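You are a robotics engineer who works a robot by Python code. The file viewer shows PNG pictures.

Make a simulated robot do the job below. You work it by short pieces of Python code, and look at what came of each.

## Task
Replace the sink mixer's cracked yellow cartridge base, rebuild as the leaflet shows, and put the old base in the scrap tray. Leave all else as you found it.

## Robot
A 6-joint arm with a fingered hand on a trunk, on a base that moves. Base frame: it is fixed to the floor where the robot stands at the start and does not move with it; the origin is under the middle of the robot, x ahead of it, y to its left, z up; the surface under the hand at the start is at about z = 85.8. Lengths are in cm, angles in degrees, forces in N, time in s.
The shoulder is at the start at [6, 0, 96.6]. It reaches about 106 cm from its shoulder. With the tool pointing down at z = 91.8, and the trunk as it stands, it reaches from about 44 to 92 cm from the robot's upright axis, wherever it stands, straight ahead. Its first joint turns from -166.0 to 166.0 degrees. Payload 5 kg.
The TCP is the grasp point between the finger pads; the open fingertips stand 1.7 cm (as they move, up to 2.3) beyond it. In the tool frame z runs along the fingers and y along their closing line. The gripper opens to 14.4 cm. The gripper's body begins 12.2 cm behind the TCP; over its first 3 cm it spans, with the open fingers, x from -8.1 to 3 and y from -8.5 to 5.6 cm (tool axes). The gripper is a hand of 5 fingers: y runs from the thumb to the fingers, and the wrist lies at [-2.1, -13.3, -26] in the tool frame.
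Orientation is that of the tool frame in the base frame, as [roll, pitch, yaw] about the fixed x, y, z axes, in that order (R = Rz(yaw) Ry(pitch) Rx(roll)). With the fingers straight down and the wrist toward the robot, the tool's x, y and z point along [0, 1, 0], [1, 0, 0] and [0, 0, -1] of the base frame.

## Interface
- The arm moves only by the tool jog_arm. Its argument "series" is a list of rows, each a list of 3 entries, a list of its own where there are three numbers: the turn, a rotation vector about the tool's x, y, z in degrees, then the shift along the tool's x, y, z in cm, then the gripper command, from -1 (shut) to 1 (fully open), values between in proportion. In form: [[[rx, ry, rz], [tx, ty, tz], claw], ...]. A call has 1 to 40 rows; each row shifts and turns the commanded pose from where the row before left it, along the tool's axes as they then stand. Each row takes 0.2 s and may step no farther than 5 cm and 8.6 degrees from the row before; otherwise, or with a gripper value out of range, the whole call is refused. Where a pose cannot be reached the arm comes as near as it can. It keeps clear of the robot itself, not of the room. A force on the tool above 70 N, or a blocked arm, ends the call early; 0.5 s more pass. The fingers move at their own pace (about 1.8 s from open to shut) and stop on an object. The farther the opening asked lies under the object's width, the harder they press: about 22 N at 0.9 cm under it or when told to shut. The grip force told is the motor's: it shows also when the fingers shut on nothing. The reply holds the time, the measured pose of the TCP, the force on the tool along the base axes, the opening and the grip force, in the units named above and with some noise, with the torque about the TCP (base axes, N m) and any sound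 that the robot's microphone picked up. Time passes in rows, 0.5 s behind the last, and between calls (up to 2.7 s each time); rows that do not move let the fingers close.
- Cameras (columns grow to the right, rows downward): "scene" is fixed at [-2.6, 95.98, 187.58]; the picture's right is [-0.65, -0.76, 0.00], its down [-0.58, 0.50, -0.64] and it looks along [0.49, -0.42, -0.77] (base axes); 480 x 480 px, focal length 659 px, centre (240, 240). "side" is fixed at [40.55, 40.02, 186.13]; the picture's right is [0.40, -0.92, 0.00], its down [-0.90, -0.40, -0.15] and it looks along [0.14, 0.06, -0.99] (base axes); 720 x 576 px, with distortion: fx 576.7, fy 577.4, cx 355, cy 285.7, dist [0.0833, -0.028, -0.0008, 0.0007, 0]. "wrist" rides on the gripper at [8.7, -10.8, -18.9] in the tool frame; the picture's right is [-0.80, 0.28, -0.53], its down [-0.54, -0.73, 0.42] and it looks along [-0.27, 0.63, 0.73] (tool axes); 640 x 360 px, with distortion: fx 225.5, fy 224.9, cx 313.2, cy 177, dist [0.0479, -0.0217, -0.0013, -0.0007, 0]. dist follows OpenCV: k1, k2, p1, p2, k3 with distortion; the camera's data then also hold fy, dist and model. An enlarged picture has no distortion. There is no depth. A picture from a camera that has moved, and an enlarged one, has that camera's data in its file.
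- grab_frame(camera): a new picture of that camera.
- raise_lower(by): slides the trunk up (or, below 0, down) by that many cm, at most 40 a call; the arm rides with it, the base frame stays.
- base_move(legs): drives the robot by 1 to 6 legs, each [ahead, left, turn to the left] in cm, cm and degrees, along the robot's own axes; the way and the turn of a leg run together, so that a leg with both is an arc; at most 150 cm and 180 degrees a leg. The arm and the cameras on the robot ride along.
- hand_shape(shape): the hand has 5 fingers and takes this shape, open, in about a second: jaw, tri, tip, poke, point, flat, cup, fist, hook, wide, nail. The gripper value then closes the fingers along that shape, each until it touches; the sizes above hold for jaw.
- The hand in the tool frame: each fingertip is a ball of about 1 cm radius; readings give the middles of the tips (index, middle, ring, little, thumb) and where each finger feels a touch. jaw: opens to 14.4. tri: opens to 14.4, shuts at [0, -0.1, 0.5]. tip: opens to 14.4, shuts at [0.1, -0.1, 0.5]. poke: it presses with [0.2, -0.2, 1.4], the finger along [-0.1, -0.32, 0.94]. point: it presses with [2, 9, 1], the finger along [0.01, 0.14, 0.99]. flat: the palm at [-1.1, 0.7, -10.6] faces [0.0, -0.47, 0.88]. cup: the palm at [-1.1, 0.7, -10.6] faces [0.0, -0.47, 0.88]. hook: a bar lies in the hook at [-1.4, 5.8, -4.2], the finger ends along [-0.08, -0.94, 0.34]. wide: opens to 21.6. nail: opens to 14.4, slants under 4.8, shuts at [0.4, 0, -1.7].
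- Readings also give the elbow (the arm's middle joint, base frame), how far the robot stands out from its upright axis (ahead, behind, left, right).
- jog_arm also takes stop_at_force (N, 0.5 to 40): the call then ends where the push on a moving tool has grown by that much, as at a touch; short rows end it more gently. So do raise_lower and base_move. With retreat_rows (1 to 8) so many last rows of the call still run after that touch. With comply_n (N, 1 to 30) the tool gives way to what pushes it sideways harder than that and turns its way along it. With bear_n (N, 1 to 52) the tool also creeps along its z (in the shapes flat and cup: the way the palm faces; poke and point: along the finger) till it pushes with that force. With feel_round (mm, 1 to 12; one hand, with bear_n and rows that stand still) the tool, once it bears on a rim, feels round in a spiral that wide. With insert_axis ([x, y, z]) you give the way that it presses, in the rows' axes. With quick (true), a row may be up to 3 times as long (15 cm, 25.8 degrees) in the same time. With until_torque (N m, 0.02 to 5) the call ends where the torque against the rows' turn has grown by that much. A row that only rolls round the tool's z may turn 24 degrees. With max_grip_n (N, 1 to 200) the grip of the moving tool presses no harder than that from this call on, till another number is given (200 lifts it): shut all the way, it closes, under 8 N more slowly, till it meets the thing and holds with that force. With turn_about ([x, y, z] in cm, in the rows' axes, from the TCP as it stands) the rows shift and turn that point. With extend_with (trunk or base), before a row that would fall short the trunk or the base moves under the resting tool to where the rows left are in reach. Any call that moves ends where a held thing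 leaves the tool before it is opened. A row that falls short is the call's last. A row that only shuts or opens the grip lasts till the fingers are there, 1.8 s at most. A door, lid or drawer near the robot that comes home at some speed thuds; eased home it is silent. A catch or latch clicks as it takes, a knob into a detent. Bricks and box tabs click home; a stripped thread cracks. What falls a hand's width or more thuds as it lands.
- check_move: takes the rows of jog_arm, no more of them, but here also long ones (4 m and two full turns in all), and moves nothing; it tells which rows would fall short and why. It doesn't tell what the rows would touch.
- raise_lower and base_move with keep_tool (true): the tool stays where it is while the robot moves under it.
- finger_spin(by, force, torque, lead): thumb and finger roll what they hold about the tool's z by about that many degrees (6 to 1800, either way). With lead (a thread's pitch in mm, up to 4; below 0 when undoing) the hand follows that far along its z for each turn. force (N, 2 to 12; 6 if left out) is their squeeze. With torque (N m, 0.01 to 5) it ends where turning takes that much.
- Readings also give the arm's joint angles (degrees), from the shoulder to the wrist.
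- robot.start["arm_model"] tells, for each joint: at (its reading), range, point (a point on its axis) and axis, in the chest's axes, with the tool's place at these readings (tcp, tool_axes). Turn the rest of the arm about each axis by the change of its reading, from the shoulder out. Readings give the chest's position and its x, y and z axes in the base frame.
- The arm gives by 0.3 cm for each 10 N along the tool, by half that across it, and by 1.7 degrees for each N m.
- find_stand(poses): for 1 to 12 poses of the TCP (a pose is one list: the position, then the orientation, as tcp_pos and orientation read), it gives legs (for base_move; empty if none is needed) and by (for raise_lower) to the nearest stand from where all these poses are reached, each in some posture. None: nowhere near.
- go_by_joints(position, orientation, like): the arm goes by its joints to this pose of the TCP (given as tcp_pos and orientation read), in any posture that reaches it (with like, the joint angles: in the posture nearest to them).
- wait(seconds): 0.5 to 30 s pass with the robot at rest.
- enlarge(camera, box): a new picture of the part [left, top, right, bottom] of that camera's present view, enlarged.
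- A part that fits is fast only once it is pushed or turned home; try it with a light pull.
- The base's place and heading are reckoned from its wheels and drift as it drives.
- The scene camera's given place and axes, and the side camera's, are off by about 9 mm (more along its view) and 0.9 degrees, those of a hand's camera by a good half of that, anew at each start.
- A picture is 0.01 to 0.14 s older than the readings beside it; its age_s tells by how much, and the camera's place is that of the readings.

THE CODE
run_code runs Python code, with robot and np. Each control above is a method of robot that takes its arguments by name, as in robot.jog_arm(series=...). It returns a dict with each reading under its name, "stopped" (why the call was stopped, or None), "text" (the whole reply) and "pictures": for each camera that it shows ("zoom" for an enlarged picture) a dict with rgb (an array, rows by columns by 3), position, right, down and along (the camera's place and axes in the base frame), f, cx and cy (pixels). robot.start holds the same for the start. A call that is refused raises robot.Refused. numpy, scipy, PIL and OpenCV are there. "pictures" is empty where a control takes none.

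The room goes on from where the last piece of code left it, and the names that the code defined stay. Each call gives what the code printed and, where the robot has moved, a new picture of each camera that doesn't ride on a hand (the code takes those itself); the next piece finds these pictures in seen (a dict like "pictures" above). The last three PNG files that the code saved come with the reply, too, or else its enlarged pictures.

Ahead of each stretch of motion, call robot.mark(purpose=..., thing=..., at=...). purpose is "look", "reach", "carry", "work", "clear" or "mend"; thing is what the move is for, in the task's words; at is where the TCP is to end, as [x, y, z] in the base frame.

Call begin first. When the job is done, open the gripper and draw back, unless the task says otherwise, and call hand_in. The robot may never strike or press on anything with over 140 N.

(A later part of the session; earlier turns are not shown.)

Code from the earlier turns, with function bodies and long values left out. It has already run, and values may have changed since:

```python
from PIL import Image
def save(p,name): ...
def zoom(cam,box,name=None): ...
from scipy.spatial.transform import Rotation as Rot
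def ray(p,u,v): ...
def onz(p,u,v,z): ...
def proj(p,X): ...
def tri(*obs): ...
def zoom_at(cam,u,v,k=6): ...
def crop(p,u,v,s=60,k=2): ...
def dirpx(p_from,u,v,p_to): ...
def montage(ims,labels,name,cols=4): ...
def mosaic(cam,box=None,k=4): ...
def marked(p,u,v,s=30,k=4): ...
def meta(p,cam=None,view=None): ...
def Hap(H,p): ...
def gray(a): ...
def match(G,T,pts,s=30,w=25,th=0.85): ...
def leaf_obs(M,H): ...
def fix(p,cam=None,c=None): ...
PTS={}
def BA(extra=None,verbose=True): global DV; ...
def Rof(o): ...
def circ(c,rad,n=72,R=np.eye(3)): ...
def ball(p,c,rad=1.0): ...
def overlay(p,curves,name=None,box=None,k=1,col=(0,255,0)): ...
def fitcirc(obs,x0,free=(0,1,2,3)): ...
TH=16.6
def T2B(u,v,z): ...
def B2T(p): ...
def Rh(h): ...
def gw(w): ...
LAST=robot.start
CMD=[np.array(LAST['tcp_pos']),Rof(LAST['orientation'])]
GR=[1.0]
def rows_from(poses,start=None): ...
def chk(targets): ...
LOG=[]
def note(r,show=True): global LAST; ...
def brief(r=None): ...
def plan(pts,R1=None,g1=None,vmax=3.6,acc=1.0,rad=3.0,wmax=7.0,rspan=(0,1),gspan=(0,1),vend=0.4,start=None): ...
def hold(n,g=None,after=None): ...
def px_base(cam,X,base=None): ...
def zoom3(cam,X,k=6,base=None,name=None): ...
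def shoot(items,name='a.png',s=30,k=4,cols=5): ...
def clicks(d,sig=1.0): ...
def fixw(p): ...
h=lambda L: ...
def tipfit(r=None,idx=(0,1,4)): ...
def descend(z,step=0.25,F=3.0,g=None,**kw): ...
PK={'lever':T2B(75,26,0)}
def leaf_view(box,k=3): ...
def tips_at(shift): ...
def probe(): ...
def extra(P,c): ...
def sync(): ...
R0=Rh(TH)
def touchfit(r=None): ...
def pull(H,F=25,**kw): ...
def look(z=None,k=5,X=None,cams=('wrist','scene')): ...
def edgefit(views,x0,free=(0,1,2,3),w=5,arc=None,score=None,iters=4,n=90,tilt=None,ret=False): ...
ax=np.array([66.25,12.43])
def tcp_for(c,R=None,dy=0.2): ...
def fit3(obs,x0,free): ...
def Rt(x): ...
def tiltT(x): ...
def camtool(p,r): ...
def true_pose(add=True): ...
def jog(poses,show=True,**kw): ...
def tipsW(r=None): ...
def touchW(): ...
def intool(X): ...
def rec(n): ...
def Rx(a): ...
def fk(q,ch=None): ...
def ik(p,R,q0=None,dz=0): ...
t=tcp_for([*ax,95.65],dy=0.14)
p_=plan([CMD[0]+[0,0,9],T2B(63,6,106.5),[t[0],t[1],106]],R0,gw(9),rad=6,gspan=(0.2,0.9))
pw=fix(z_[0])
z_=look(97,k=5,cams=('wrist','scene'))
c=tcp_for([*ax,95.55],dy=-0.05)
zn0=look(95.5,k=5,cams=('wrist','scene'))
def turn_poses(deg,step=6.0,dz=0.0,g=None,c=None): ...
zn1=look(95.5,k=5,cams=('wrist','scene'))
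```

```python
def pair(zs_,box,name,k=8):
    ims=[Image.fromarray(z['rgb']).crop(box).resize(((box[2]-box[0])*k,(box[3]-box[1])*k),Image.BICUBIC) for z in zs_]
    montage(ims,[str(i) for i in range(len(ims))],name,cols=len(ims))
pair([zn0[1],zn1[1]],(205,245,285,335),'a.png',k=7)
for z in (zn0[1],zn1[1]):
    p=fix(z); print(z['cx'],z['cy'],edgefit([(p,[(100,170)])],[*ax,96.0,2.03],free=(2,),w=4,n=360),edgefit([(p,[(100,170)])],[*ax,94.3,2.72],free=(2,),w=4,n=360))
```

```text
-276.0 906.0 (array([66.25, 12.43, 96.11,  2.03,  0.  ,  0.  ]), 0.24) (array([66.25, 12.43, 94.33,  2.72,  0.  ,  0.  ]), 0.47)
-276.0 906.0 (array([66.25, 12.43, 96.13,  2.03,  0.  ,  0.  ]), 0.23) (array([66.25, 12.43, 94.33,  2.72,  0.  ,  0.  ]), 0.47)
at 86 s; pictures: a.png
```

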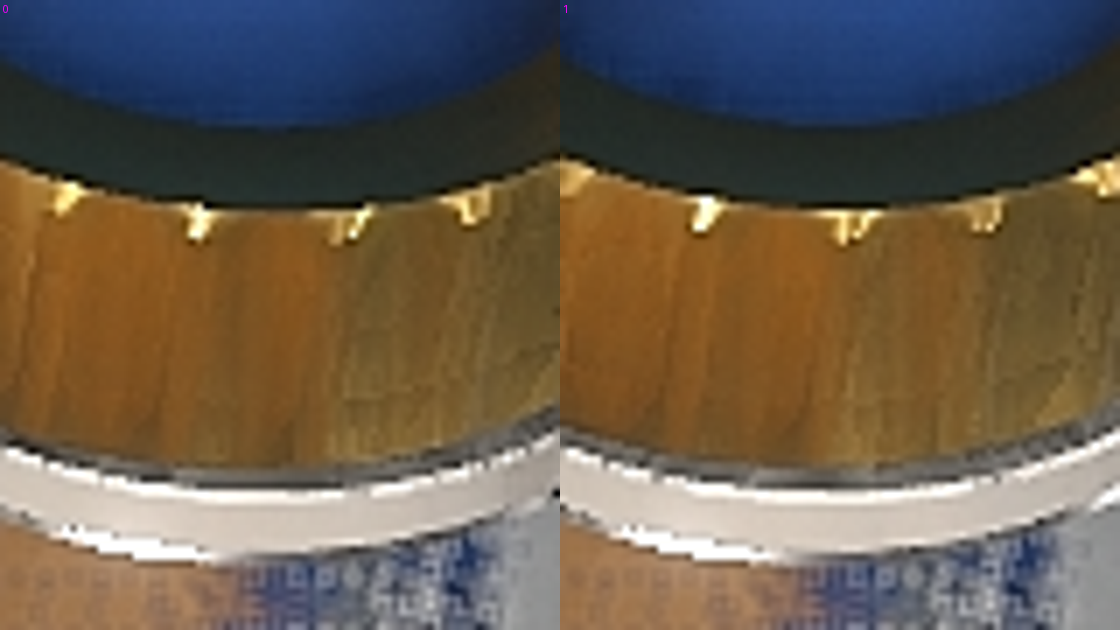

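```python
def nutz(z):
    p=fix(z); return edgefit([(p,[(110,165)])],[*ax,NZ[0],2.03],free=(2,),w=4,n=720)
NZ=[96.12]
print(nutz(zn0[1]),nutz(zn1[1]))
p_=turn_poses(50,step=6,dz=0.02)
print(robot.check_move(series=rows_from(p_))['text'].split('\n')[0])
jog(p_,until_torque=0.6)
zn2=look(95.5,k=5,cams=('wrist','scene','side')); print(nutz(zn2[1]))
```

```text
(array([66.25, 12.43, 96.11,  2.03,  0.  ,  0.  ]), 0.22) (array([66.25, 12.43, 96.13,  2.03,  0.  ,  0.  ]), 0.25)
every row is in reach
t 87.7 tcp [66.45, 12.48, 95.53] ori [-179.9, 0.1, -163.2] F [2.5, 4.3, -0.1] M [0.08, 0.0, -0.04] w 4.45 gf 22.0 stop None
    fingertips: [[1.23, 3.23, 0.58], [-1.25, 3.12, 0.65], [-3.59, -0.63, -9.33], [-5.3, -0.84, -9.97], [0.05, -3.57, 0.4]]
    touch: [[1.04, 2.45, 0.62], [-1.01, 2.35, 0.55], -, -, [0.11, -2.81, 0.37]]
    joint angles: [-0.3, 37.7, 0.0, 58.3, -3.4, 116.3, -145.9]
    joints allow a turn about the tool's z of: [220.0, -10.0]
    cmd [66.24 12.48 95.57] true [66.46 12.62 95.6 ] dT [0.25 0.07 0.03] drot [ 0.04 -0.12  0.15]
(array([66.25, 12.43, 96.16,  2.03,  0.  ,  0.  ]), 0.44)
at 88 s; pictures: scene, side, a.png, b.png, c.png
```

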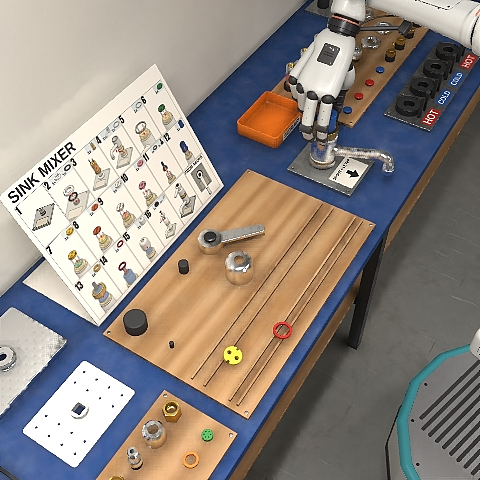

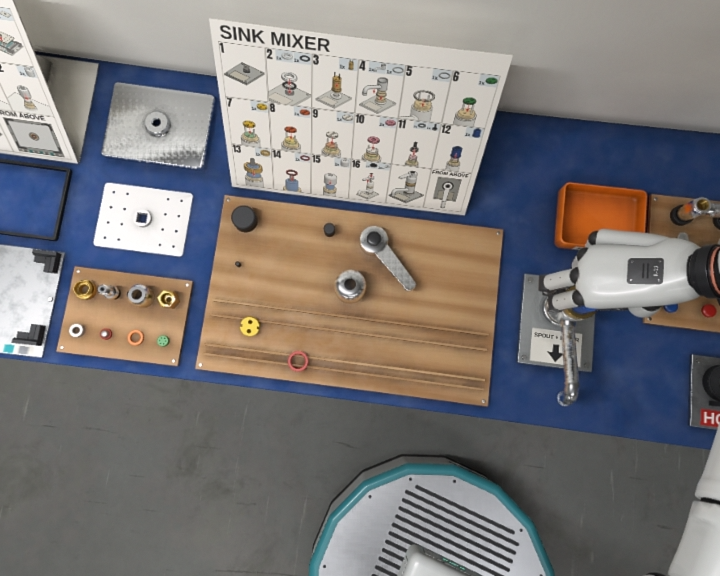

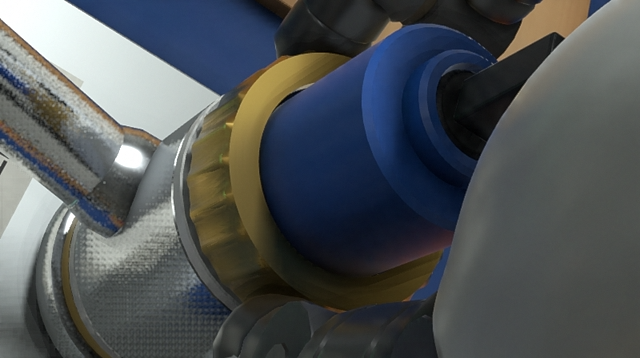

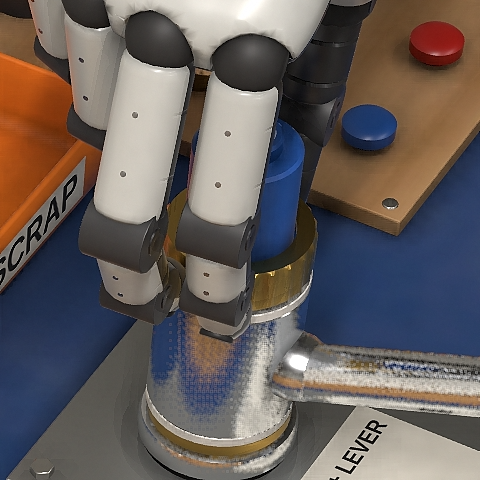

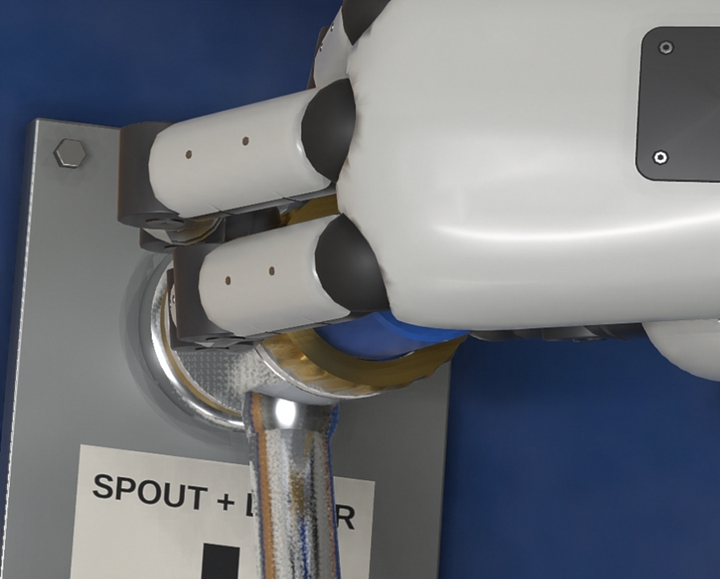

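```python
axc=np.array([66.23,12.50,0])
def head(): y=CMD[1][:,1]; return float(np.degrees(np.arctan2(y[1],y[0])))
def turn_to(h1,z1=None,g=None,wmax=8.4,dy=-0.1,recenter=False):
    h0=head(); d=h1-h0; n=int(np.ceil(abs(d)/wmax*1.12))+1; out=[]
    w=np.minimum(1,np.minimum(np.arange(1,n+1),np.arange(n,0,-1))/2.5); s=np.cumsum(w)/w.sum()
    while np.abs(np.diff(np.r_[0,s])*d).max()>8.55:
        n+=1; w=np.minimum(1,np.minimum(np.arange(1,n+1),np.arange(n,0,-1))/2.5); s=np.cumsum(w)/w.sum()
    o0=(CMD[0]-axc)@CMD[1]; o1=np.array([0,-dy,o0[2]]) if recenter else o0.copy()
    z0=CMD[0][2]; z1=z0 if z1 is None else z1
    for a in s:
        R=Rh(h0+d*a); p=axc+R@(o0+(o1-o0)*a); p[2]=z0+(z1-z0)*a; out.append((p,R,GR[0] if g is None else g))
    return out
TURN=[90.0]
def unscrew(h0=-75,h1=100,zg=95.6,lift=0.25):
    robot.mark(purpose='reach',thing='brass nut',at=[*axc[:2],zg])
    o=hold(1,gw(6.8)); GR[0]=gw(6.8)
    jog(o+turn_to(h0,zg,recenter=True),show=False)
    robot.mark(purpose='work',thing='brass nut',at=[*axc[:2],zg+lift])
    jog(hold(1,-1),show=False,max_grip_n=18); brief()
    p_=turn_to(h1,zg+lift); jog(p_+hold(2,after=p_),until_torque=0.6); TURN[0]+=head()-h0; print('turned',TURN)
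print(head(),chk([(np.array([*ax,95.6]),Rh(h)) for h in (60,10,-40,-75)]).split('\n')[0])
unscrew()
zn3=look(95.5,k=5,cams=('wrist','scene'))
```

```text
106.6 every row is in reach
t 97.5 tcp [66.26, 12.43, 95.55] ori [179.7, 0.2, 15.2] F [-0.4, 2.2, 0.2] M [0.01, 0.0, -0.01] w 4.44 gf 18.6 stop None
    mean force: [0.22, -0.13, 0.01]
    fingertips: [[1.3, 3.11, 0.62], [-1.25, 3.07, 0.46], [-3.46, -0.94, -9.05], [-5.17, -0.85, -9.79], [-0.03, -3.69, 0.41]]
    touch: [[1.14, 2.37, 0.6], [-1.11, 2.38, 0.51], -, -, [-0.04, -2.82, 0.31]]
    joint angles: [-24.3, 25.9, 0.0, 76.5, -69.0, 103.2, 72.3]
    joints allow a turn about the tool's z of: [40.0, -200.0]
t 103.0 tcp [66.3, 12.59, 95.77] ori [179.8, 0.3, -170.0] F [-0.9, 3.8, -5.0] M [0.12, -0.05, -0.07] w 4.43 gf 18.6 stop None
    mean force: [-2.86, 2.64, -4.23]
    fingertips: [[1.28, 3.15, 0.55], [-1.32, 3.27, 0.72], [-3.56, -0.58, -9.31], [-5.17, -0.83, -10.04], [-0.02, -3.54, 0.36]]
    touch: [[1.15, 2.51, 0.58], [-1.07, 2.36, 0.66], -, -, [0.07, -2.8, 0.4]]
    joint angles: [0.4, 34.5, 0.0, 63.4, 1.5, 109.0, -138.3]
    joints allow a turn about the tool's z of: [220.0, -20.0]
    cmd [66.21 12.6  95.85] true [66.25 12.42 95.65] dT [-0.02 -0.19 -0.2 ] drot [ 0.17 -0.19 -0.05]
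turned [265.0]
at 103 s; pictures: scene, side, a.png, b.png
```

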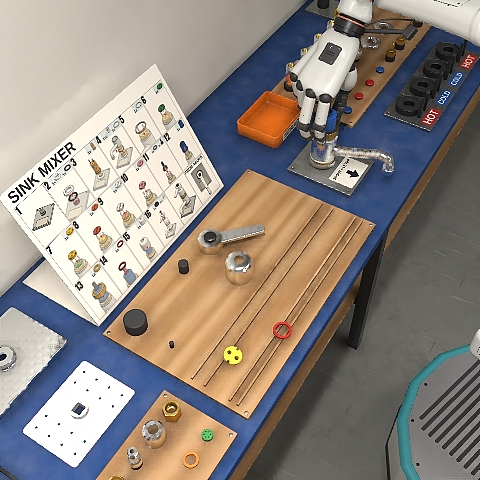

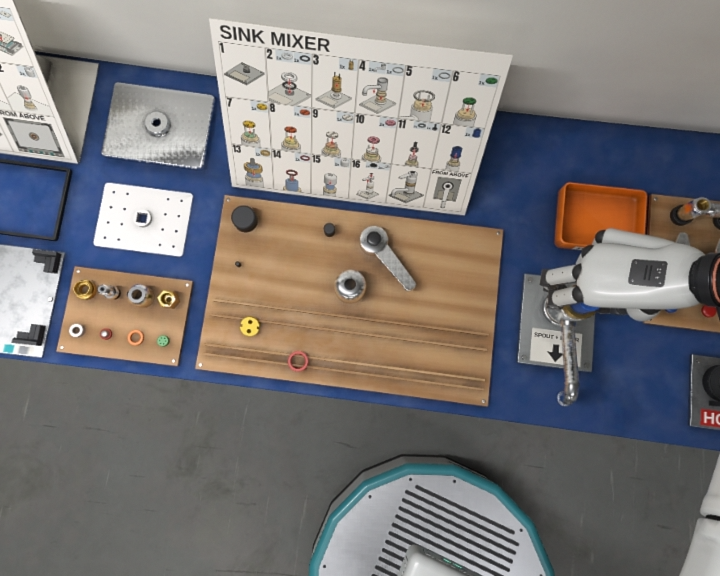

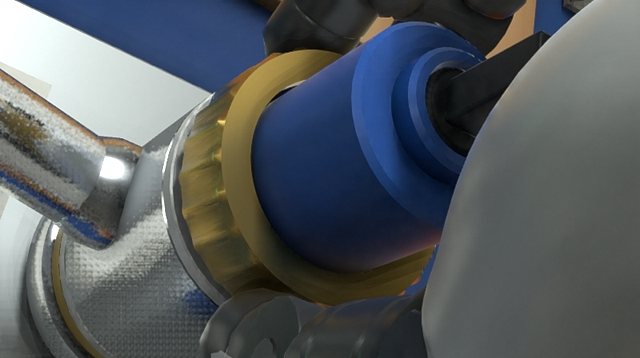

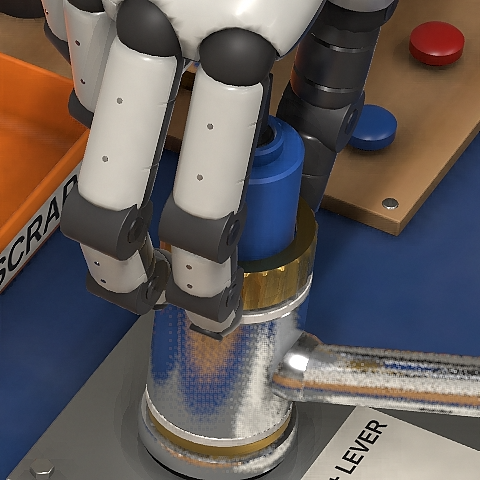

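```python
def nutz(z,z0=96.15):
    p=fix(z); return edgefit([(p,[(165,215)])],[*ax,z0,2.03],free=(2,),w=5,n=720)[0][2]
print([round(nutz(z[1]),3) for z in (zn0,zn1,zn2,zn3)])
axc=np.array([66.27,12.47,0])
unscrew(zg=95.65)
zn4=look(95.5,k=5,cams=('wrist','scene')); print(nutz(zn4[1],96.3))
pair([zn0[1],zn3[1],zn4[1]],(235,225,325,335),'c.png',k=5)
```

```text
[np.float64(96.152), np.float64(96.176), np.float64(96.19), np.float64(96.265)]
t 112.4 tcp [66.41, 12.33, 95.55] ori [179.7, 0.1, 15.2] F [1.0, -1.3, 0.0] M [0.02, 0.04, 0.02] w 4.31 gf 18.1 stop None
    mean force: [-0.24, -0.29, 0.24]
    fingertips: [[1.2, 2.88, 0.65], [-1.4, 2.9, 0.61], [-3.54, -1.03, -8.52], [-5.08, -0.98, -9.43], [0.04, -3.76, 0.42]]
    touch: [[1.07, 2.23, 0.6], [-0.91, 2.22, 0.61], -, -, [0.23, -3.05, 0.37]]
    joint angles: [-24.2, 26.1, 0.0, 76.3, -69.1, 103.2, 72.4]
    joints allow a turn about the tool's z of: [40.0, -200.0]
t 117.9 tcp [66.23, 12.67, 95.69] ori [179.7, -0.1, -170.2] F [-5.9, 7.1, -1.9] M [0.14, 0.04, -0.05] w 4.38 gf 18.6 stop None
    mean force: [-5.85, 6.89, -1.62]
    fingertips: [[1.27, 3.15, 0.59], [-1.3, 2.95, 0.59], [-3.63, -0.63, -9.28], [-5.34, -0.68, -10.1], [0.0, -3.67, 0.38]]
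    touch: [[1.04, 2.47, 0.64], [-1.01, 2.36, 0.59], -, -, [0.09, -2.8, 0.45]]
    joint angles: [0.3, 34.8, 0.0, 63.1, 1.4, 109.4, -138.1]
    joints allow a turn about the tool's z of: [220.0, -20.0]
    cmd [66.25 12.57 95.9 ] true [66.33 12.67 95.7 ] dT [ 0.1   0.08 -0.2 ] drot [ 0.32  0.06 -0.06]
turned [440.0]
96.33675633652986
at 118 s; pictures: scene, side, a.png, b.png, c.png
```

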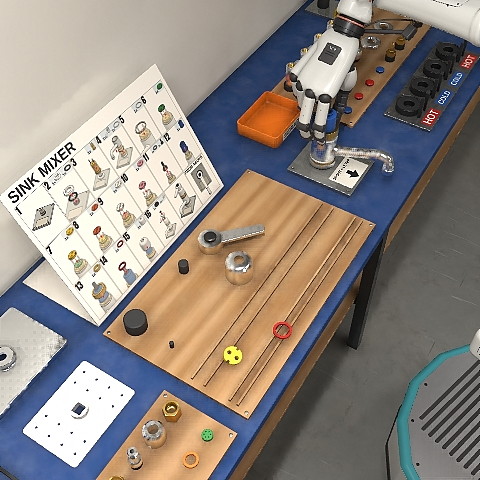

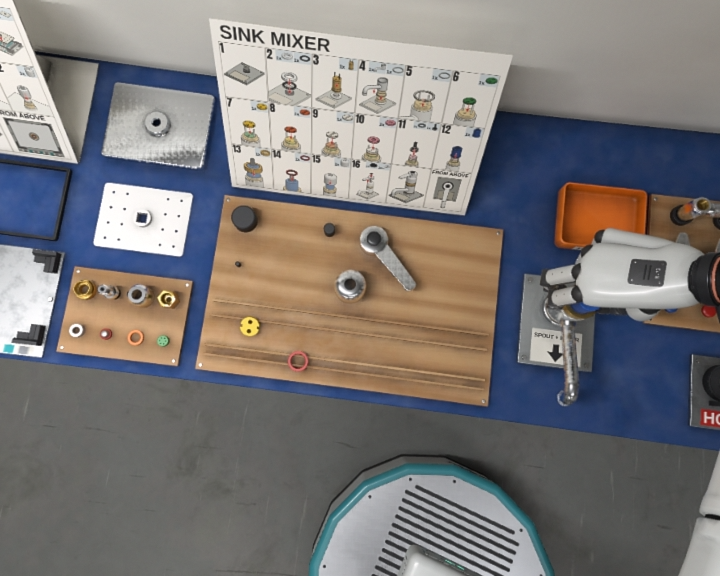

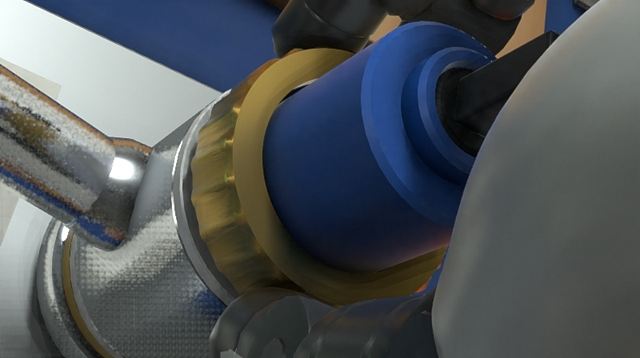

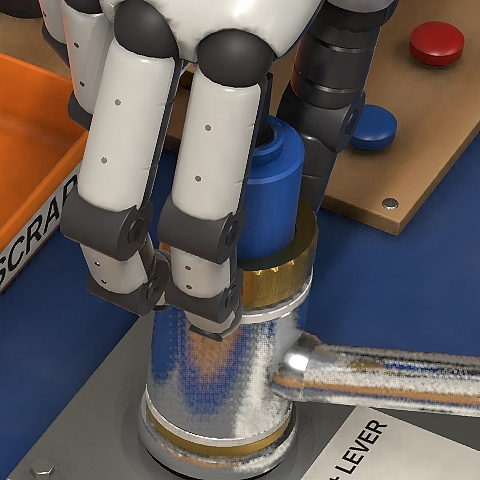

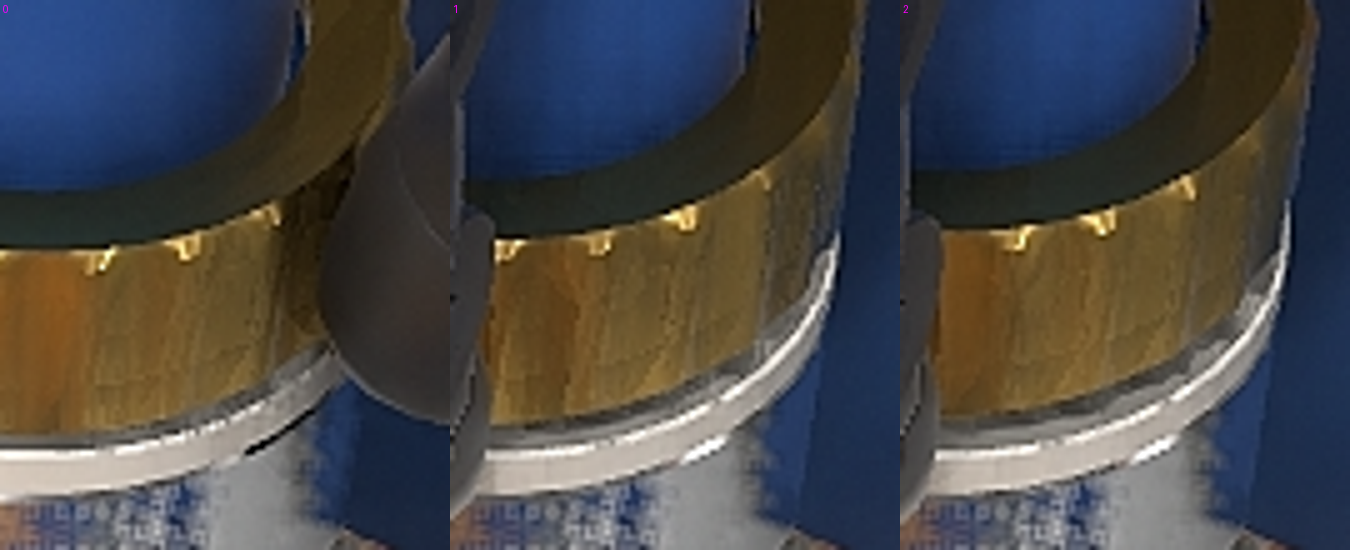

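```python
axc=np.array([66.19,12.53,0])
unscrew(zg=95.72,lift=0.3)
zn5=look(95.5,k=5,cams=('wrist','scene')); print(nutz(zn5[1],96.42))
```

```text
t 127.1 tcp [66.41, 12.34, 95.58] ori [180.0, -0.1, 15.2] F [-1.9, 0.5, 2.0] M [0.01, 0.04, 0.02] w 4.8 gf 18.1 stop None
    mean force: [-0.32, 0.09, 0.02]
    fingertips: [[1.23, 3.17, 0.47], [-1.21, 3.07, 0.47], [-3.55, -0.95, -8.2], [-5.12, -1.07, -8.94], [-0.02, -3.61, 0.39]]
    touch: [[0.92, 2.51, 0.49], [-0.93, 2.41, 0.48], -, -, [0.05, -2.84, 0.41]]
    joint angles: [-24.3, 25.9, 0.0, 76.5, -68.8, 103.1, 72.6]
    joints allow a turn about the tool's z of: [40.0, -200.0]
t 132.9 tcp [66.25, 12.52, 95.65] ori [179.8, 0.0, -169.9] F [-4.8, 3.1, -0.5] M [0.05, 0.0, -0.01] w 4.5 gf 18.0 stop None
    mean force: [-4.53, 2.96, -0.05]
    fingertips: [[1.36, 3.2, 0.49], [-1.19, 3.11, 0.52], [-3.48, -0.59, -9.28], [-5.2, -0.8, -10.01], [-0.09, -3.48, 0.38]]
    touch: [[0.95, 2.53, 0.58], [-1.0, 2.53, 0.52], -, -, [0.01, -2.73, 0.4]]
    joint angles: [0.3, 34.8, 0.0, 63.0, 1.1, 109.6, -138.4]
    joints allow a turn about the tool's z of: [220.0, -20.0]
    cmd [66.17 12.63 96.02] true [66.37 12.39 95.69] dT [ 0.12 -0.29 -0.33] drot [0.16 0.03 0.23]
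turned [615.0]
96.41565313601008
at 133 s; pictures: scene, side, a.png, b.png
```

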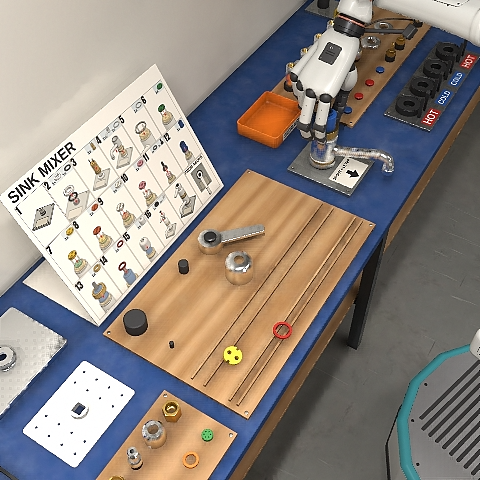

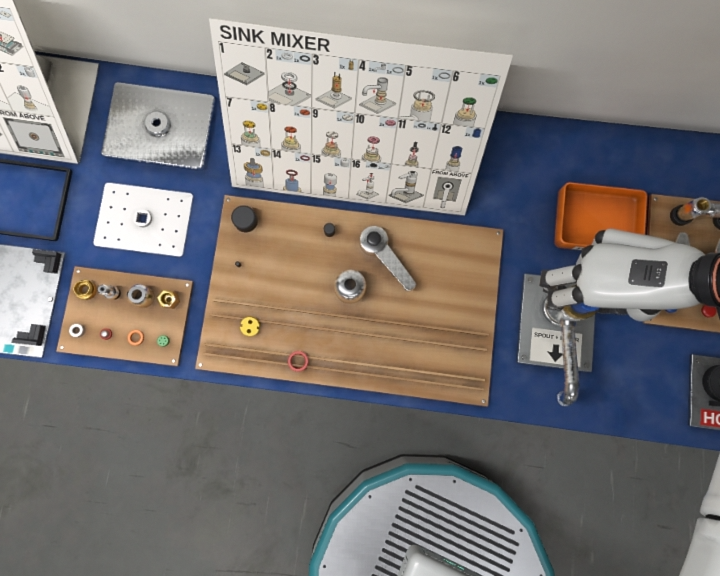

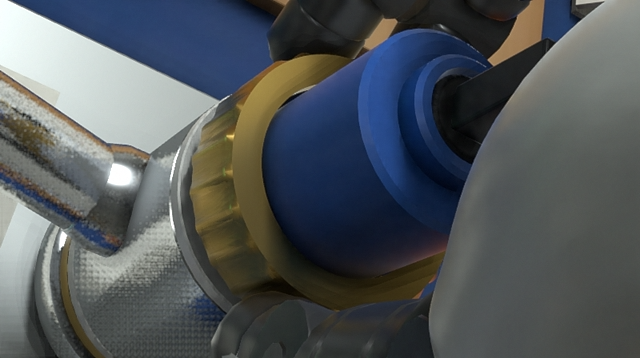

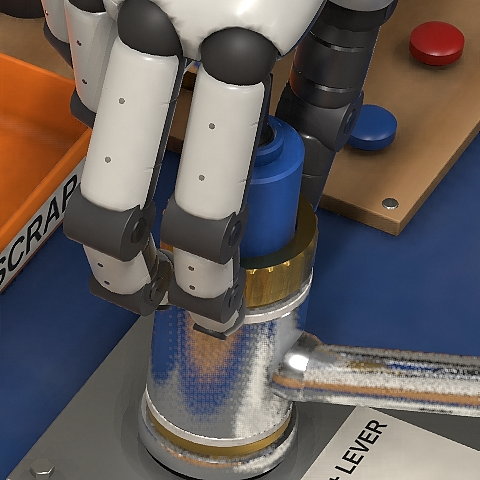

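```python
print(CMD[0],head()); p,R=probe(); print(p,Rot.from_matrix(R).as_euler('xyz',degrees=True))
for r in LOG[-9:]: print(r['clock'],r['tcp_pos'],r.get('true',[0])[0],r.get('cmd',[0])[0],r['chest position'],r['robot x, y, heading'],r.get('mean force'))
```

```text
[66.17 12.63 96.02] 100.00000000000001
[66.27 12.48 95.81] [ 179.98    0.02 -169.87]
95.5 [66.26, 12.48, 95.46] [66.32 12.55 95.51] [66.26 12.4  95.6 ] [0.15, -0.02, 96.52] [0.01, -0.14, 0.0] None
97.5 [66.26, 12.43, 95.55] [66.35 12.49 95.48] [66.26 12.4  95.6 ] [0.16, -0.01, 96.51] [0.01, -0.14, 0.0] [0.22, -0.13, 0.01]
103.0 [66.3, 12.59, 95.77] [66.25 12.42 95.65] [66.21 12.6  95.85] [0.19, -0.04, 96.52] [0.01, -0.14, 0.0] [-2.86, 2.64, -4.23]
110.7 [66.4, 12.29, 95.59] [66.3  12.3  95.67] [66.3  12.37 95.65] [0.16, -0.02, 96.52] [0.01, -0.14, 0.0] None
112.4 [66.41, 12.33, 95.55] [66.32 12.34 95.63] [66.3  12.37 95.65] [0.16, -0.02, 96.51] [0.01, -0.14, 0.0] [-0.24, -0.29, 0.24]
117.9 [66.23, 12.67, 95.69] [66.33 12.67 95.7 ] [66.25 12.57 95.9 ] [0.16, -0.01, 96.51] [0.01, -0.14, 0.0] [-5.85, 6.89, -1.62]
125.6 [66.33, 12.39, 95.63] [66.39 12.46 95.64] [66.22 12.43 95.72] [0.16, -0.02, 96.52] [0.01, -0.14, 0.0] None
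127.1 [66.41, 12.34, 95.58] [66.43 12.48 95.46] [66.22 12.43 95.72] [0.14, -0.02, 96.52] [0.01, -0.14, 0.0] [-0.32, 0.09, 0.02]
132.9 [66.25, 12.52, 95.65] [66.37 12.39 95.69] [66.17 12.63 96.02] [0.16, -0.04, 96.51] [0.01, -0.14, 0.0] [-4.53, 2.96, -0.05]
at 133 s; pictures: scene, side
```

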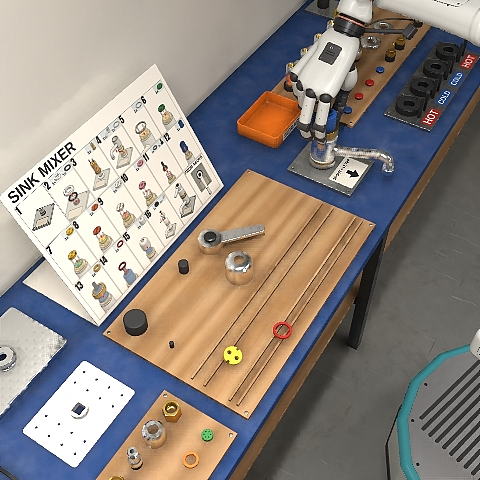

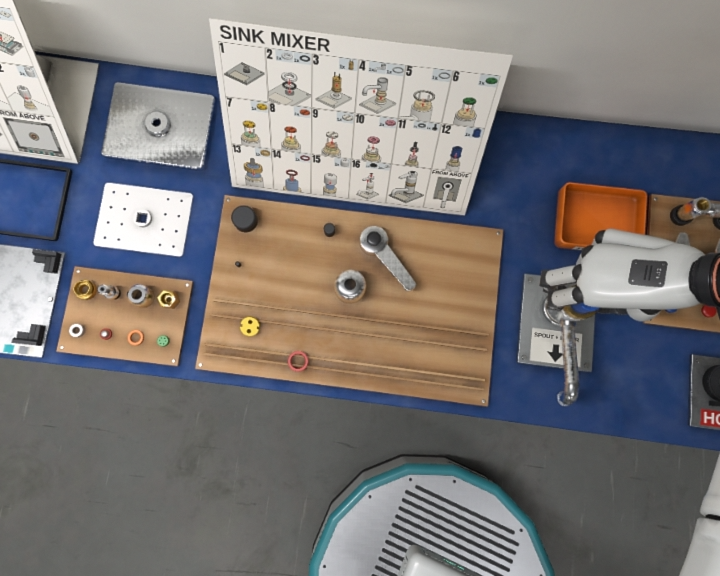

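```python
def _jog(poses,show=True,**kw):
    rows=rows_from(poses)
    r=robot.jog_arm(series=rows,**kw); note(r,False)
    GR[0]=poses[-1][2]
    sync(); d=CMD[0]-poses[-1][0]; dr=np.degrees(Rot.from_matrix(CMD[1]@poses[-1][1].T).magnitude())
    if np.abs(d).max()<0.07 and dr<0.08 and not r['stopped']: CMD[0]=np.array(poses[-1][0],float)+0.3*d; CMD[1]=poses[-1][1]
    else: print('    command moved by',B2T(d),round(dr,2))
    if show: brief(r)
    return r
sync()
robot.mark(purpose='work',thing='brass nut',at=(CMD[0]+[0,0,.6]).tolist())
pull(0.6,F=6)
zn6=look(95.5,k=5,cams=('wrist','scene')); print(nutz(zn6[1],96.42))
```

```text
command moved by [-0.   -0.   -0.71] 0.0
t 134.1 tcp [66.23, 12.5, 95.68] ori [179.9, 0.1, -169.9] F [-1.5, 2.5, 0.7] M [0.06, 0.03, 0.0] w 4.43 gf 17.8 stop stopped in row 3: the force on the tool changed by as much as was asked; the commanded pose now lies on the row's line, as far along as the tool got
    fingertips: [[1.36, 3.2, 0.49], [-1.2, 3.13, 0.58], [-3.48, -0.59, -9.28], [-5.2, -0.8, -10.01], [-0.09, -3.48, 0.38]]
    touch: [[0.94, 2.6, 0.54], [-0.86, 2.52, 0.59], -, -, [0.02, -2.69, 0.45]]
    joint angles: [0.3, 34.6, 0.0, 63.1, 1.1, 109.5, -138.4]
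    joints allow a turn about the tool's z of: [220.0, -20.0]
    stopped in row 3: the force on the tool changed by as much as was asked; the commanded pose now lies on the row's line, as far along as the tool got
    cmd [66.27 12.47 95.7 ] true [66.35 12.38 95.72] dT [ 0.06 -0.12  0.02] drot [ 0.05 -0.03  0.16]
96.41070337085193
at 134 s; pictures: scene, side, a.png, b.png
```

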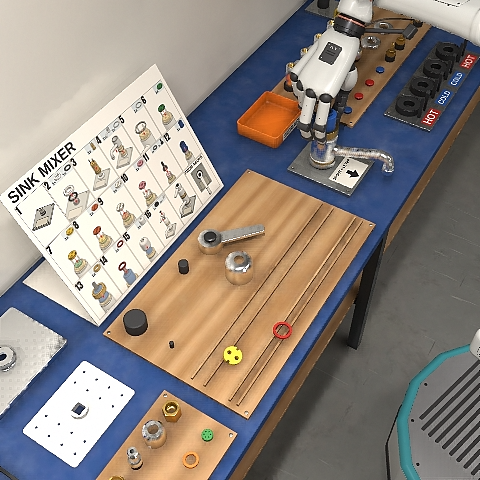

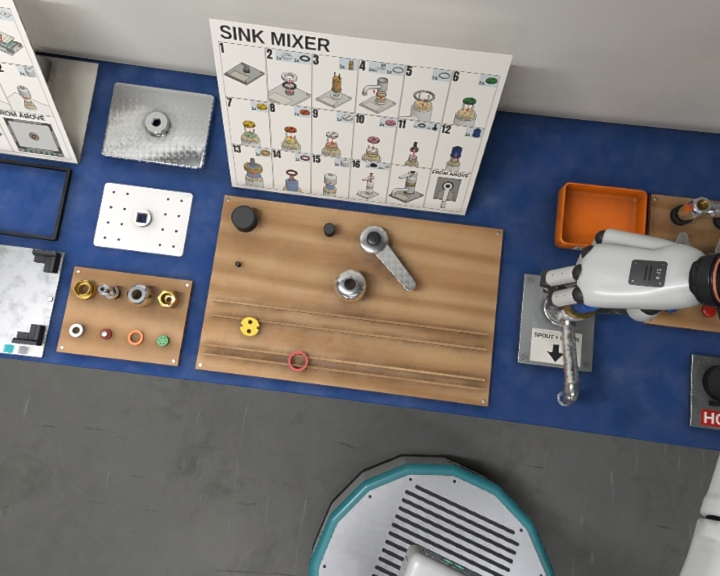

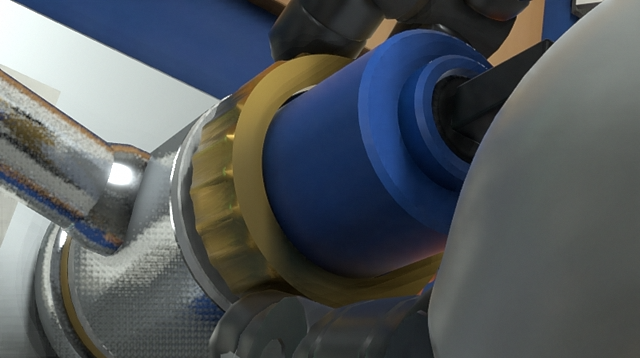

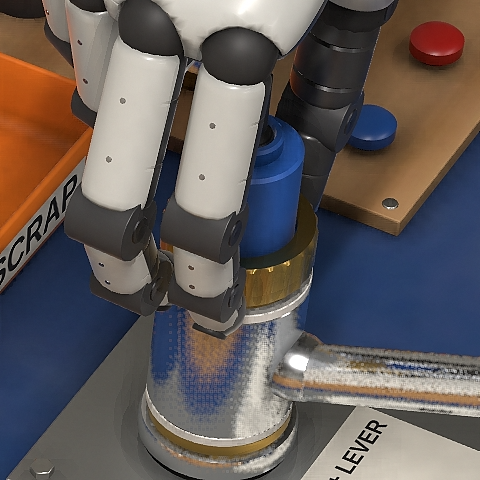

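```python
axc=np.array([66.27,12.42,0])
unscrew(zg=95.8,lift=0.3)
zn7=look(95.5,k=5,cams=('wrist','scene')); print(nutz(zn7[1],96.5))
```

```text
command moved by [ 0.04  0.   -0.13] 0.1
t 142.4 tcp [66.38, 12.31, 95.77] ori [179.8, 0.1, 15.0] F [1.9, -1.3, -0.1] M [-0.05, 0.0, 0.0] w 4.53 gf 18.3 stop None
    mean force: [-0.09, -0.38, 0.01]
    fingertips: [[1.15, 2.99, 0.56], [-1.17, 2.92, 0.61], [-3.47, -1.02, -8.16], [-5.15, -1.15, -9.0], [0.05, -3.87, 0.3]]
    touch: [[0.89, 2.32, 0.61], [-0.84, 2.35, 0.55], -, -, [-0.08, -2.94, 0.39]]
    joint angles: [-24.2, 26.0, 0.0, 76.1, -69.1, 103.6, 72.2]
    joints allow a turn about the tool's z of: [40.0, -200.0]
    command moved by [-0.09  0.11  0.05] 0.1
t 148.0 tcp [66.19, 12.56, 96.08] ori [179.7, -0.1, -170.2] F [-3.1, 3.9, -4.0] M [0.09, 0.01, 0.02] w 4.26 gf 18.0 stop None
    mean force: [-2.4, 3.69, -4.23]
    fingertips: [[1.25, 3.02, 0.67], [-1.21, 3.08, 0.63], [-3.59, -0.65, -9.36], [-5.27, -0.66, -10.06], [-0.04, -3.64, 0.38]]
    touch: [[0.9, 2.41, 0.59], [-0.67, 2.45, 0.55], -, -, [0.0, -2.81, 0.33]]
    joint angles: [0.3, 34.5, 0.0, 63.0, 1.4, 109.6, -138.0]
    joints allow a turn about the tool's z of: [220.0, -20.0]
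    cmd [66.1  12.61 96.15] true [66.31 12.56 95.94] dT [ 0.19 -0.12 -0.21] drot [ 0.3   0.1  -0.14]
turned [789.9051384617951]
96.48565033265393
at 148 s; pictures: scene, side, a.png, b.png
```

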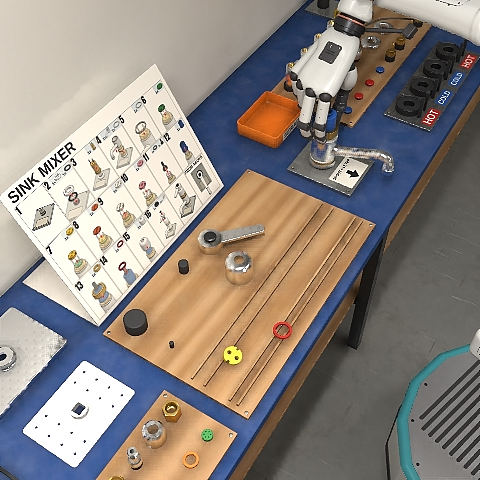

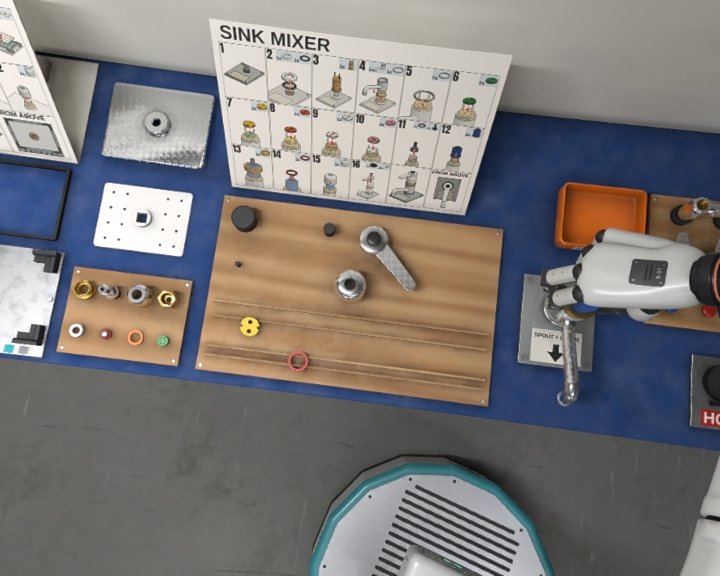

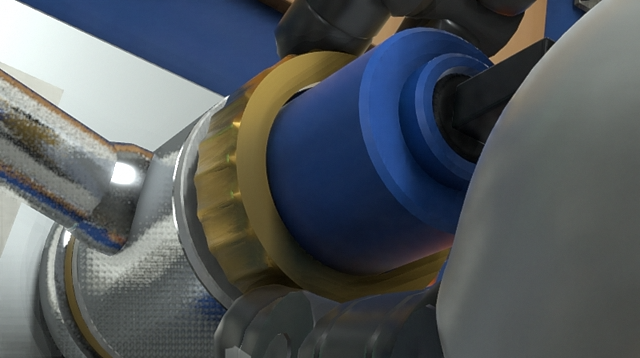

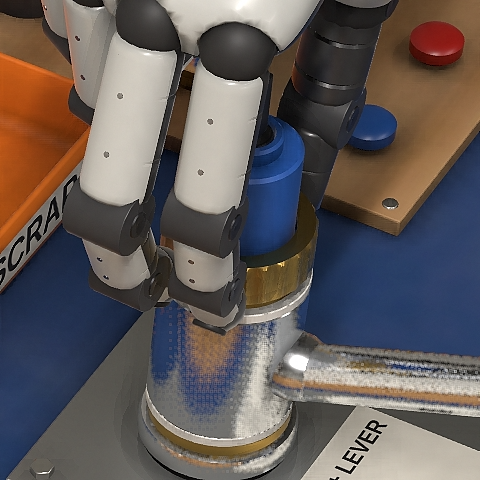

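```python
axc=np.array([66.24,12.46,0])
zt=96.49
for i in range(2):
    unscrew(zg=95.88+0.07*i,lift=0.32)
    zn8=look(95.5,k=5,cams=('wrist','scene')); z2=nutz(zn8[1],zt+0.12); print('nut',z2,z2-zt)
    if z2-zt>0.14 or LAST['mean force'][2]>-2.2: break
    zt=z2
```

```text
command moved by [ 0.05 -0.01  0.03] 0.09
t 157.7 tcp [66.29, 12.4, 96.01] ori [179.9, 0.2, 15.0] F [1.8, 1.8, 0.1] M [-0.01, -0.01, -0.05] w 4.69 gf 17.5 stop None
    mean force: [0.28, 0.44, 0.03]
    fingertips: [[1.28, 3.06, 0.61], [-1.24, 3.08, 0.49], [-3.48, -0.97, -8.54], [-5.15, -1.01, -9.43], [0.01, -3.73, 0.47]]
    touch: [[0.97, 2.22, 0.57], [-0.96, 2.44, 0.5], -, -, [0.01, -2.75, 0.46]]
    joint angles: [-24.3, 26.0, 0.0, 76.0, -69.3, 103.9, 71.8]
    joints allow a turn about the tool's z of: [40.0, -200.0]
    command moved by [-0.07 -0.04 -0.03] 0.1
t 163.4 tcp [66.4, 12.53, 96.09] ori [179.9, 0.1, -170.3] F [1.1, 2.8, 0.1] M [0.07, 0.03, 0.01] w 4.5 gf 18.2 stop None
    mean force: [0.51, 3.46, -0.24]
    fingertips: [[1.2, 3.13, 0.59], [-1.25, 3.2, 0.46], [-3.66, -0.68, -9.3], [-5.21, -0.68, -10.06], [0.09, -3.44, 0.43]]
    touch: [[0.91, 2.35, 0.63], [-1.02, 2.51, 0.52], -, -, [0.06, -2.7, 0.42]]
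    joint angles: [0.3, 34.3, 0.0, 63.1, 1.3, 109.4, -137.7]
    joints allow a turn about the tool's z of: [220.0, -20.0]
    cmd [66.11 12.49 96.17] true [66.27 12.47 96.08] dT [ 0.15 -0.07 -0.08] drot [ 0.02 -0.1  -0.23]
turned [964.8090939823811]
nut 96.55609246174335 0.06609246174335226
at 163 s; pictures: scene, side, a.png, b.png
```

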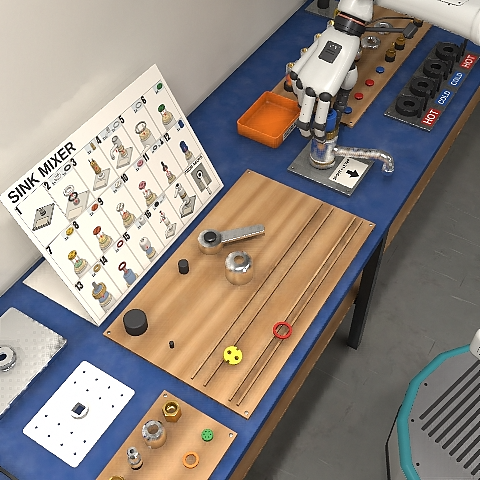

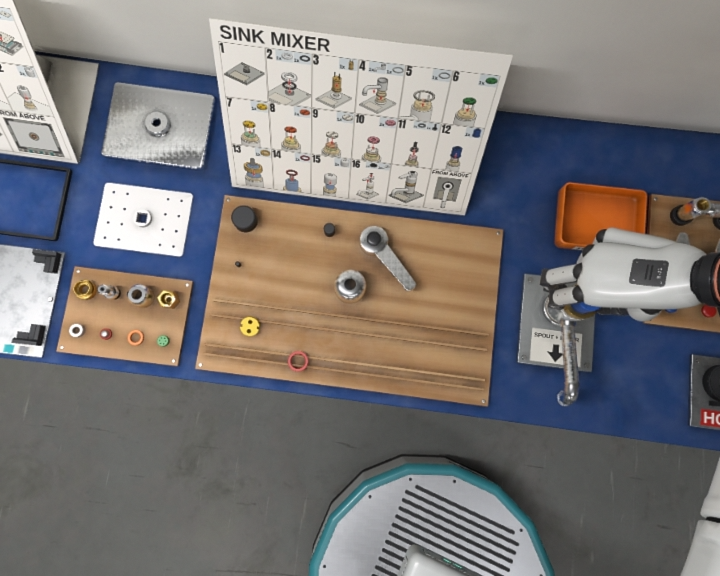

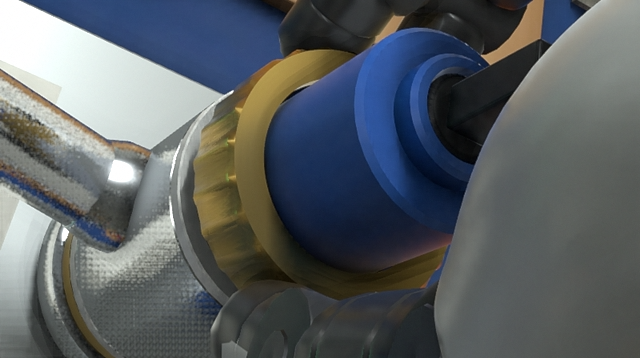

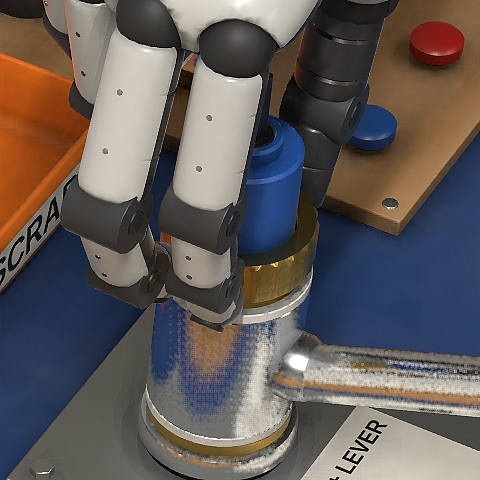

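```python
robot.mark(purpose='work',thing='brass nut',at=(CMD[0]+[0,0,.9]).tolist())
r=pull(0.9,F=6)
zn9=look(95.5,k=5,cams=('wrist','scene')); print(nutz(zn9[1],96.56))
```

```text
command moved by [ 0.    0.01 -0.87] 0.01
t 164.8 tcp [66.36, 12.51, 96.09] ori [179.9, 0.1, -170.3] F [-0.6, 3.4, -0.1] M [0.13, 0.02, -0.05] w 4.49 gf 17.4 stop stopped in row 4: the force on the tool changed by as much as was asked; the commanded pose now lies on the row's line, as far along as the tool got
    fingertips: [[1.2, 3.13, 0.59], [-1.25, 3.2, 0.46], [-3.66, -0.68, -9.3], [-5.21, -0.68, -10.06], [-0.01, -3.52, 0.43]]
    touch: [[0.89, 2.4, 0.66], [-1.01, 2.46, 0.52], -, -, [-0.16, -2.73, 0.36]]
    joint angles: [0.3, 34.3, 0.0, 63.1, 1.3, 109.4, -137.7]
    joints allow a turn about the tool's z of: [220.0, -20.0]
    stopped in row 4: the force on the tool changed by as much as was asked; the commanded pose now lies on the row's line, as far along as the tool got
    cmd [66.11 12.5  96.19] true [66.23 12.46 96.08] dT [ 0.11 -0.07 -0.11] drot [ 0.08 -0.08 -0.23]
96.55705531199311
at 165 s; pictures: scene, side, a.png, b.png
```

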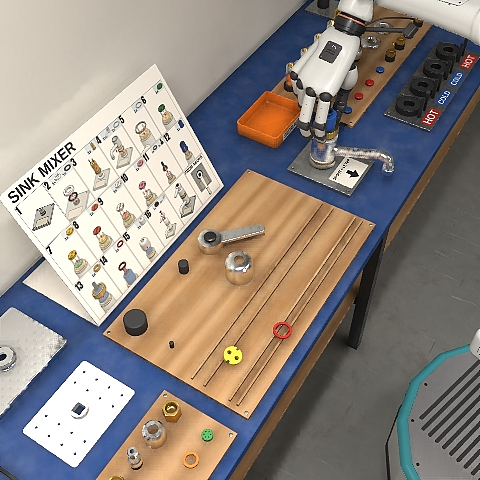

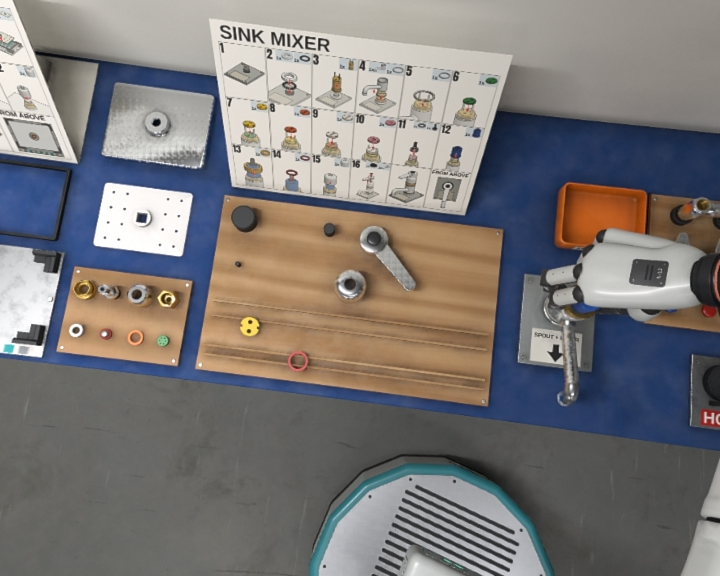

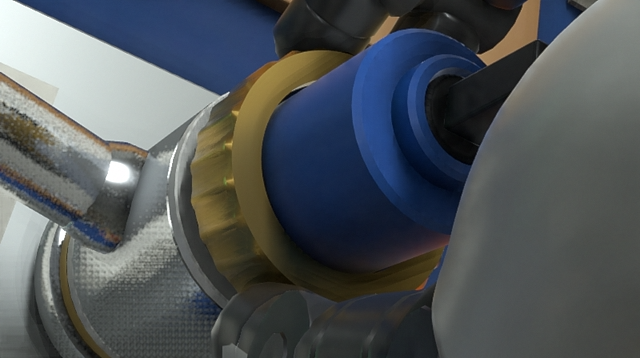

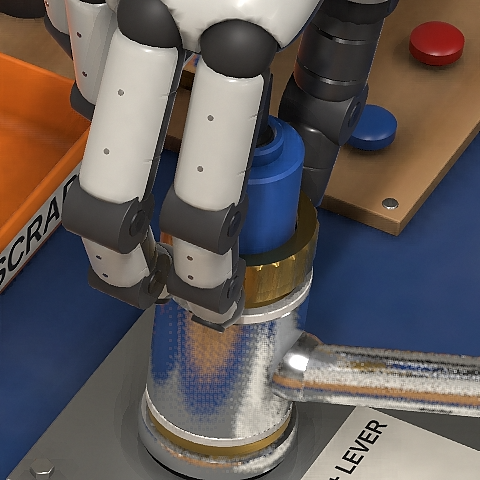

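```python
zt=96.557
for i in range(2):
    unscrew(zg=96.0+0.07*i,lift=0.48)
    zn8=look(95.5,k=5,cams=('wrist','scene')); z2=nutz(zn8[1],zt+0.15); print('nut',z2,z2-zt)
    if abs(z2-zt-0.073)>0.04 or LAST['mean force'][2]>-2.5: break
    zt=z2
```

```text
command moved by [ 0.01 -0.07 -0.01] 0.09
t 172.9 tcp [66.32, 12.3, 96.04] ori [179.9, 0.0, 15.2] F [1.1, -0.4, -0.9] M [-0.03, -0.04, -0.02] w 4.57 gf 18.0 stop None
    mean force: [0.44, -0.53, 0.06]
    fingertips: [[1.27, 2.91, 0.61], [-1.2, 2.95, 0.52], [-3.46, -0.97, -8.06], [-5.07, -1.25, -9.04], [-0.04, -3.77, 0.37]]
    touch: [[0.96, 2.21, 0.58], [-1.06, 2.22, 0.55], -, -, [-0.13, -3.01, 0.42]]
    joint angles: [-24.1, 26.0, 0.0, 75.9, -69.1, 103.7, 71.9]
    joints allow a turn about the tool's z of: [40.0, -200.0]
    command moved by [ 0.05 -0.01 -0.09] 0.1
t 178.6 tcp [66.05, 12.54, 96.08] ori [179.7, -0.2, -170.4] F [-1.9, 3.7, -1.4] M [0.09, 0.02, -0.05] w 4.17 gf 17.9 stop None
    mean force: [-2.63, 3.33, -1.76]
    fingertips: [[1.27, 2.91, 0.61], [-1.32, 2.91, 0.49], [-3.59, -0.62, -9.36], [-5.26, -0.74, -10.06], [-0.11, -3.72, 0.4]]
    touch: [[1.01, 2.2, 0.54], [-1.18, 2.23, 0.65], -, -, [-0.25, -2.88, 0.41]]
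    joint angles: [0.3, 34.3, 0.0, 63.2, 1.4, 109.6, -137.7]
    joints allow a turn about the tool's z of: [210.0, -20.0]
    cmd [66.25 12.63 96.39] true [66.21 12.69 96.06] dT [-0.02  0.07 -0.33] drot [ 0.37  0.1  -0.23]
turned [1139.71209027939]
nut 96.63384983566095 0.07684983566095127
at 179 s; pictures: scene, side, a.png, b.png
```

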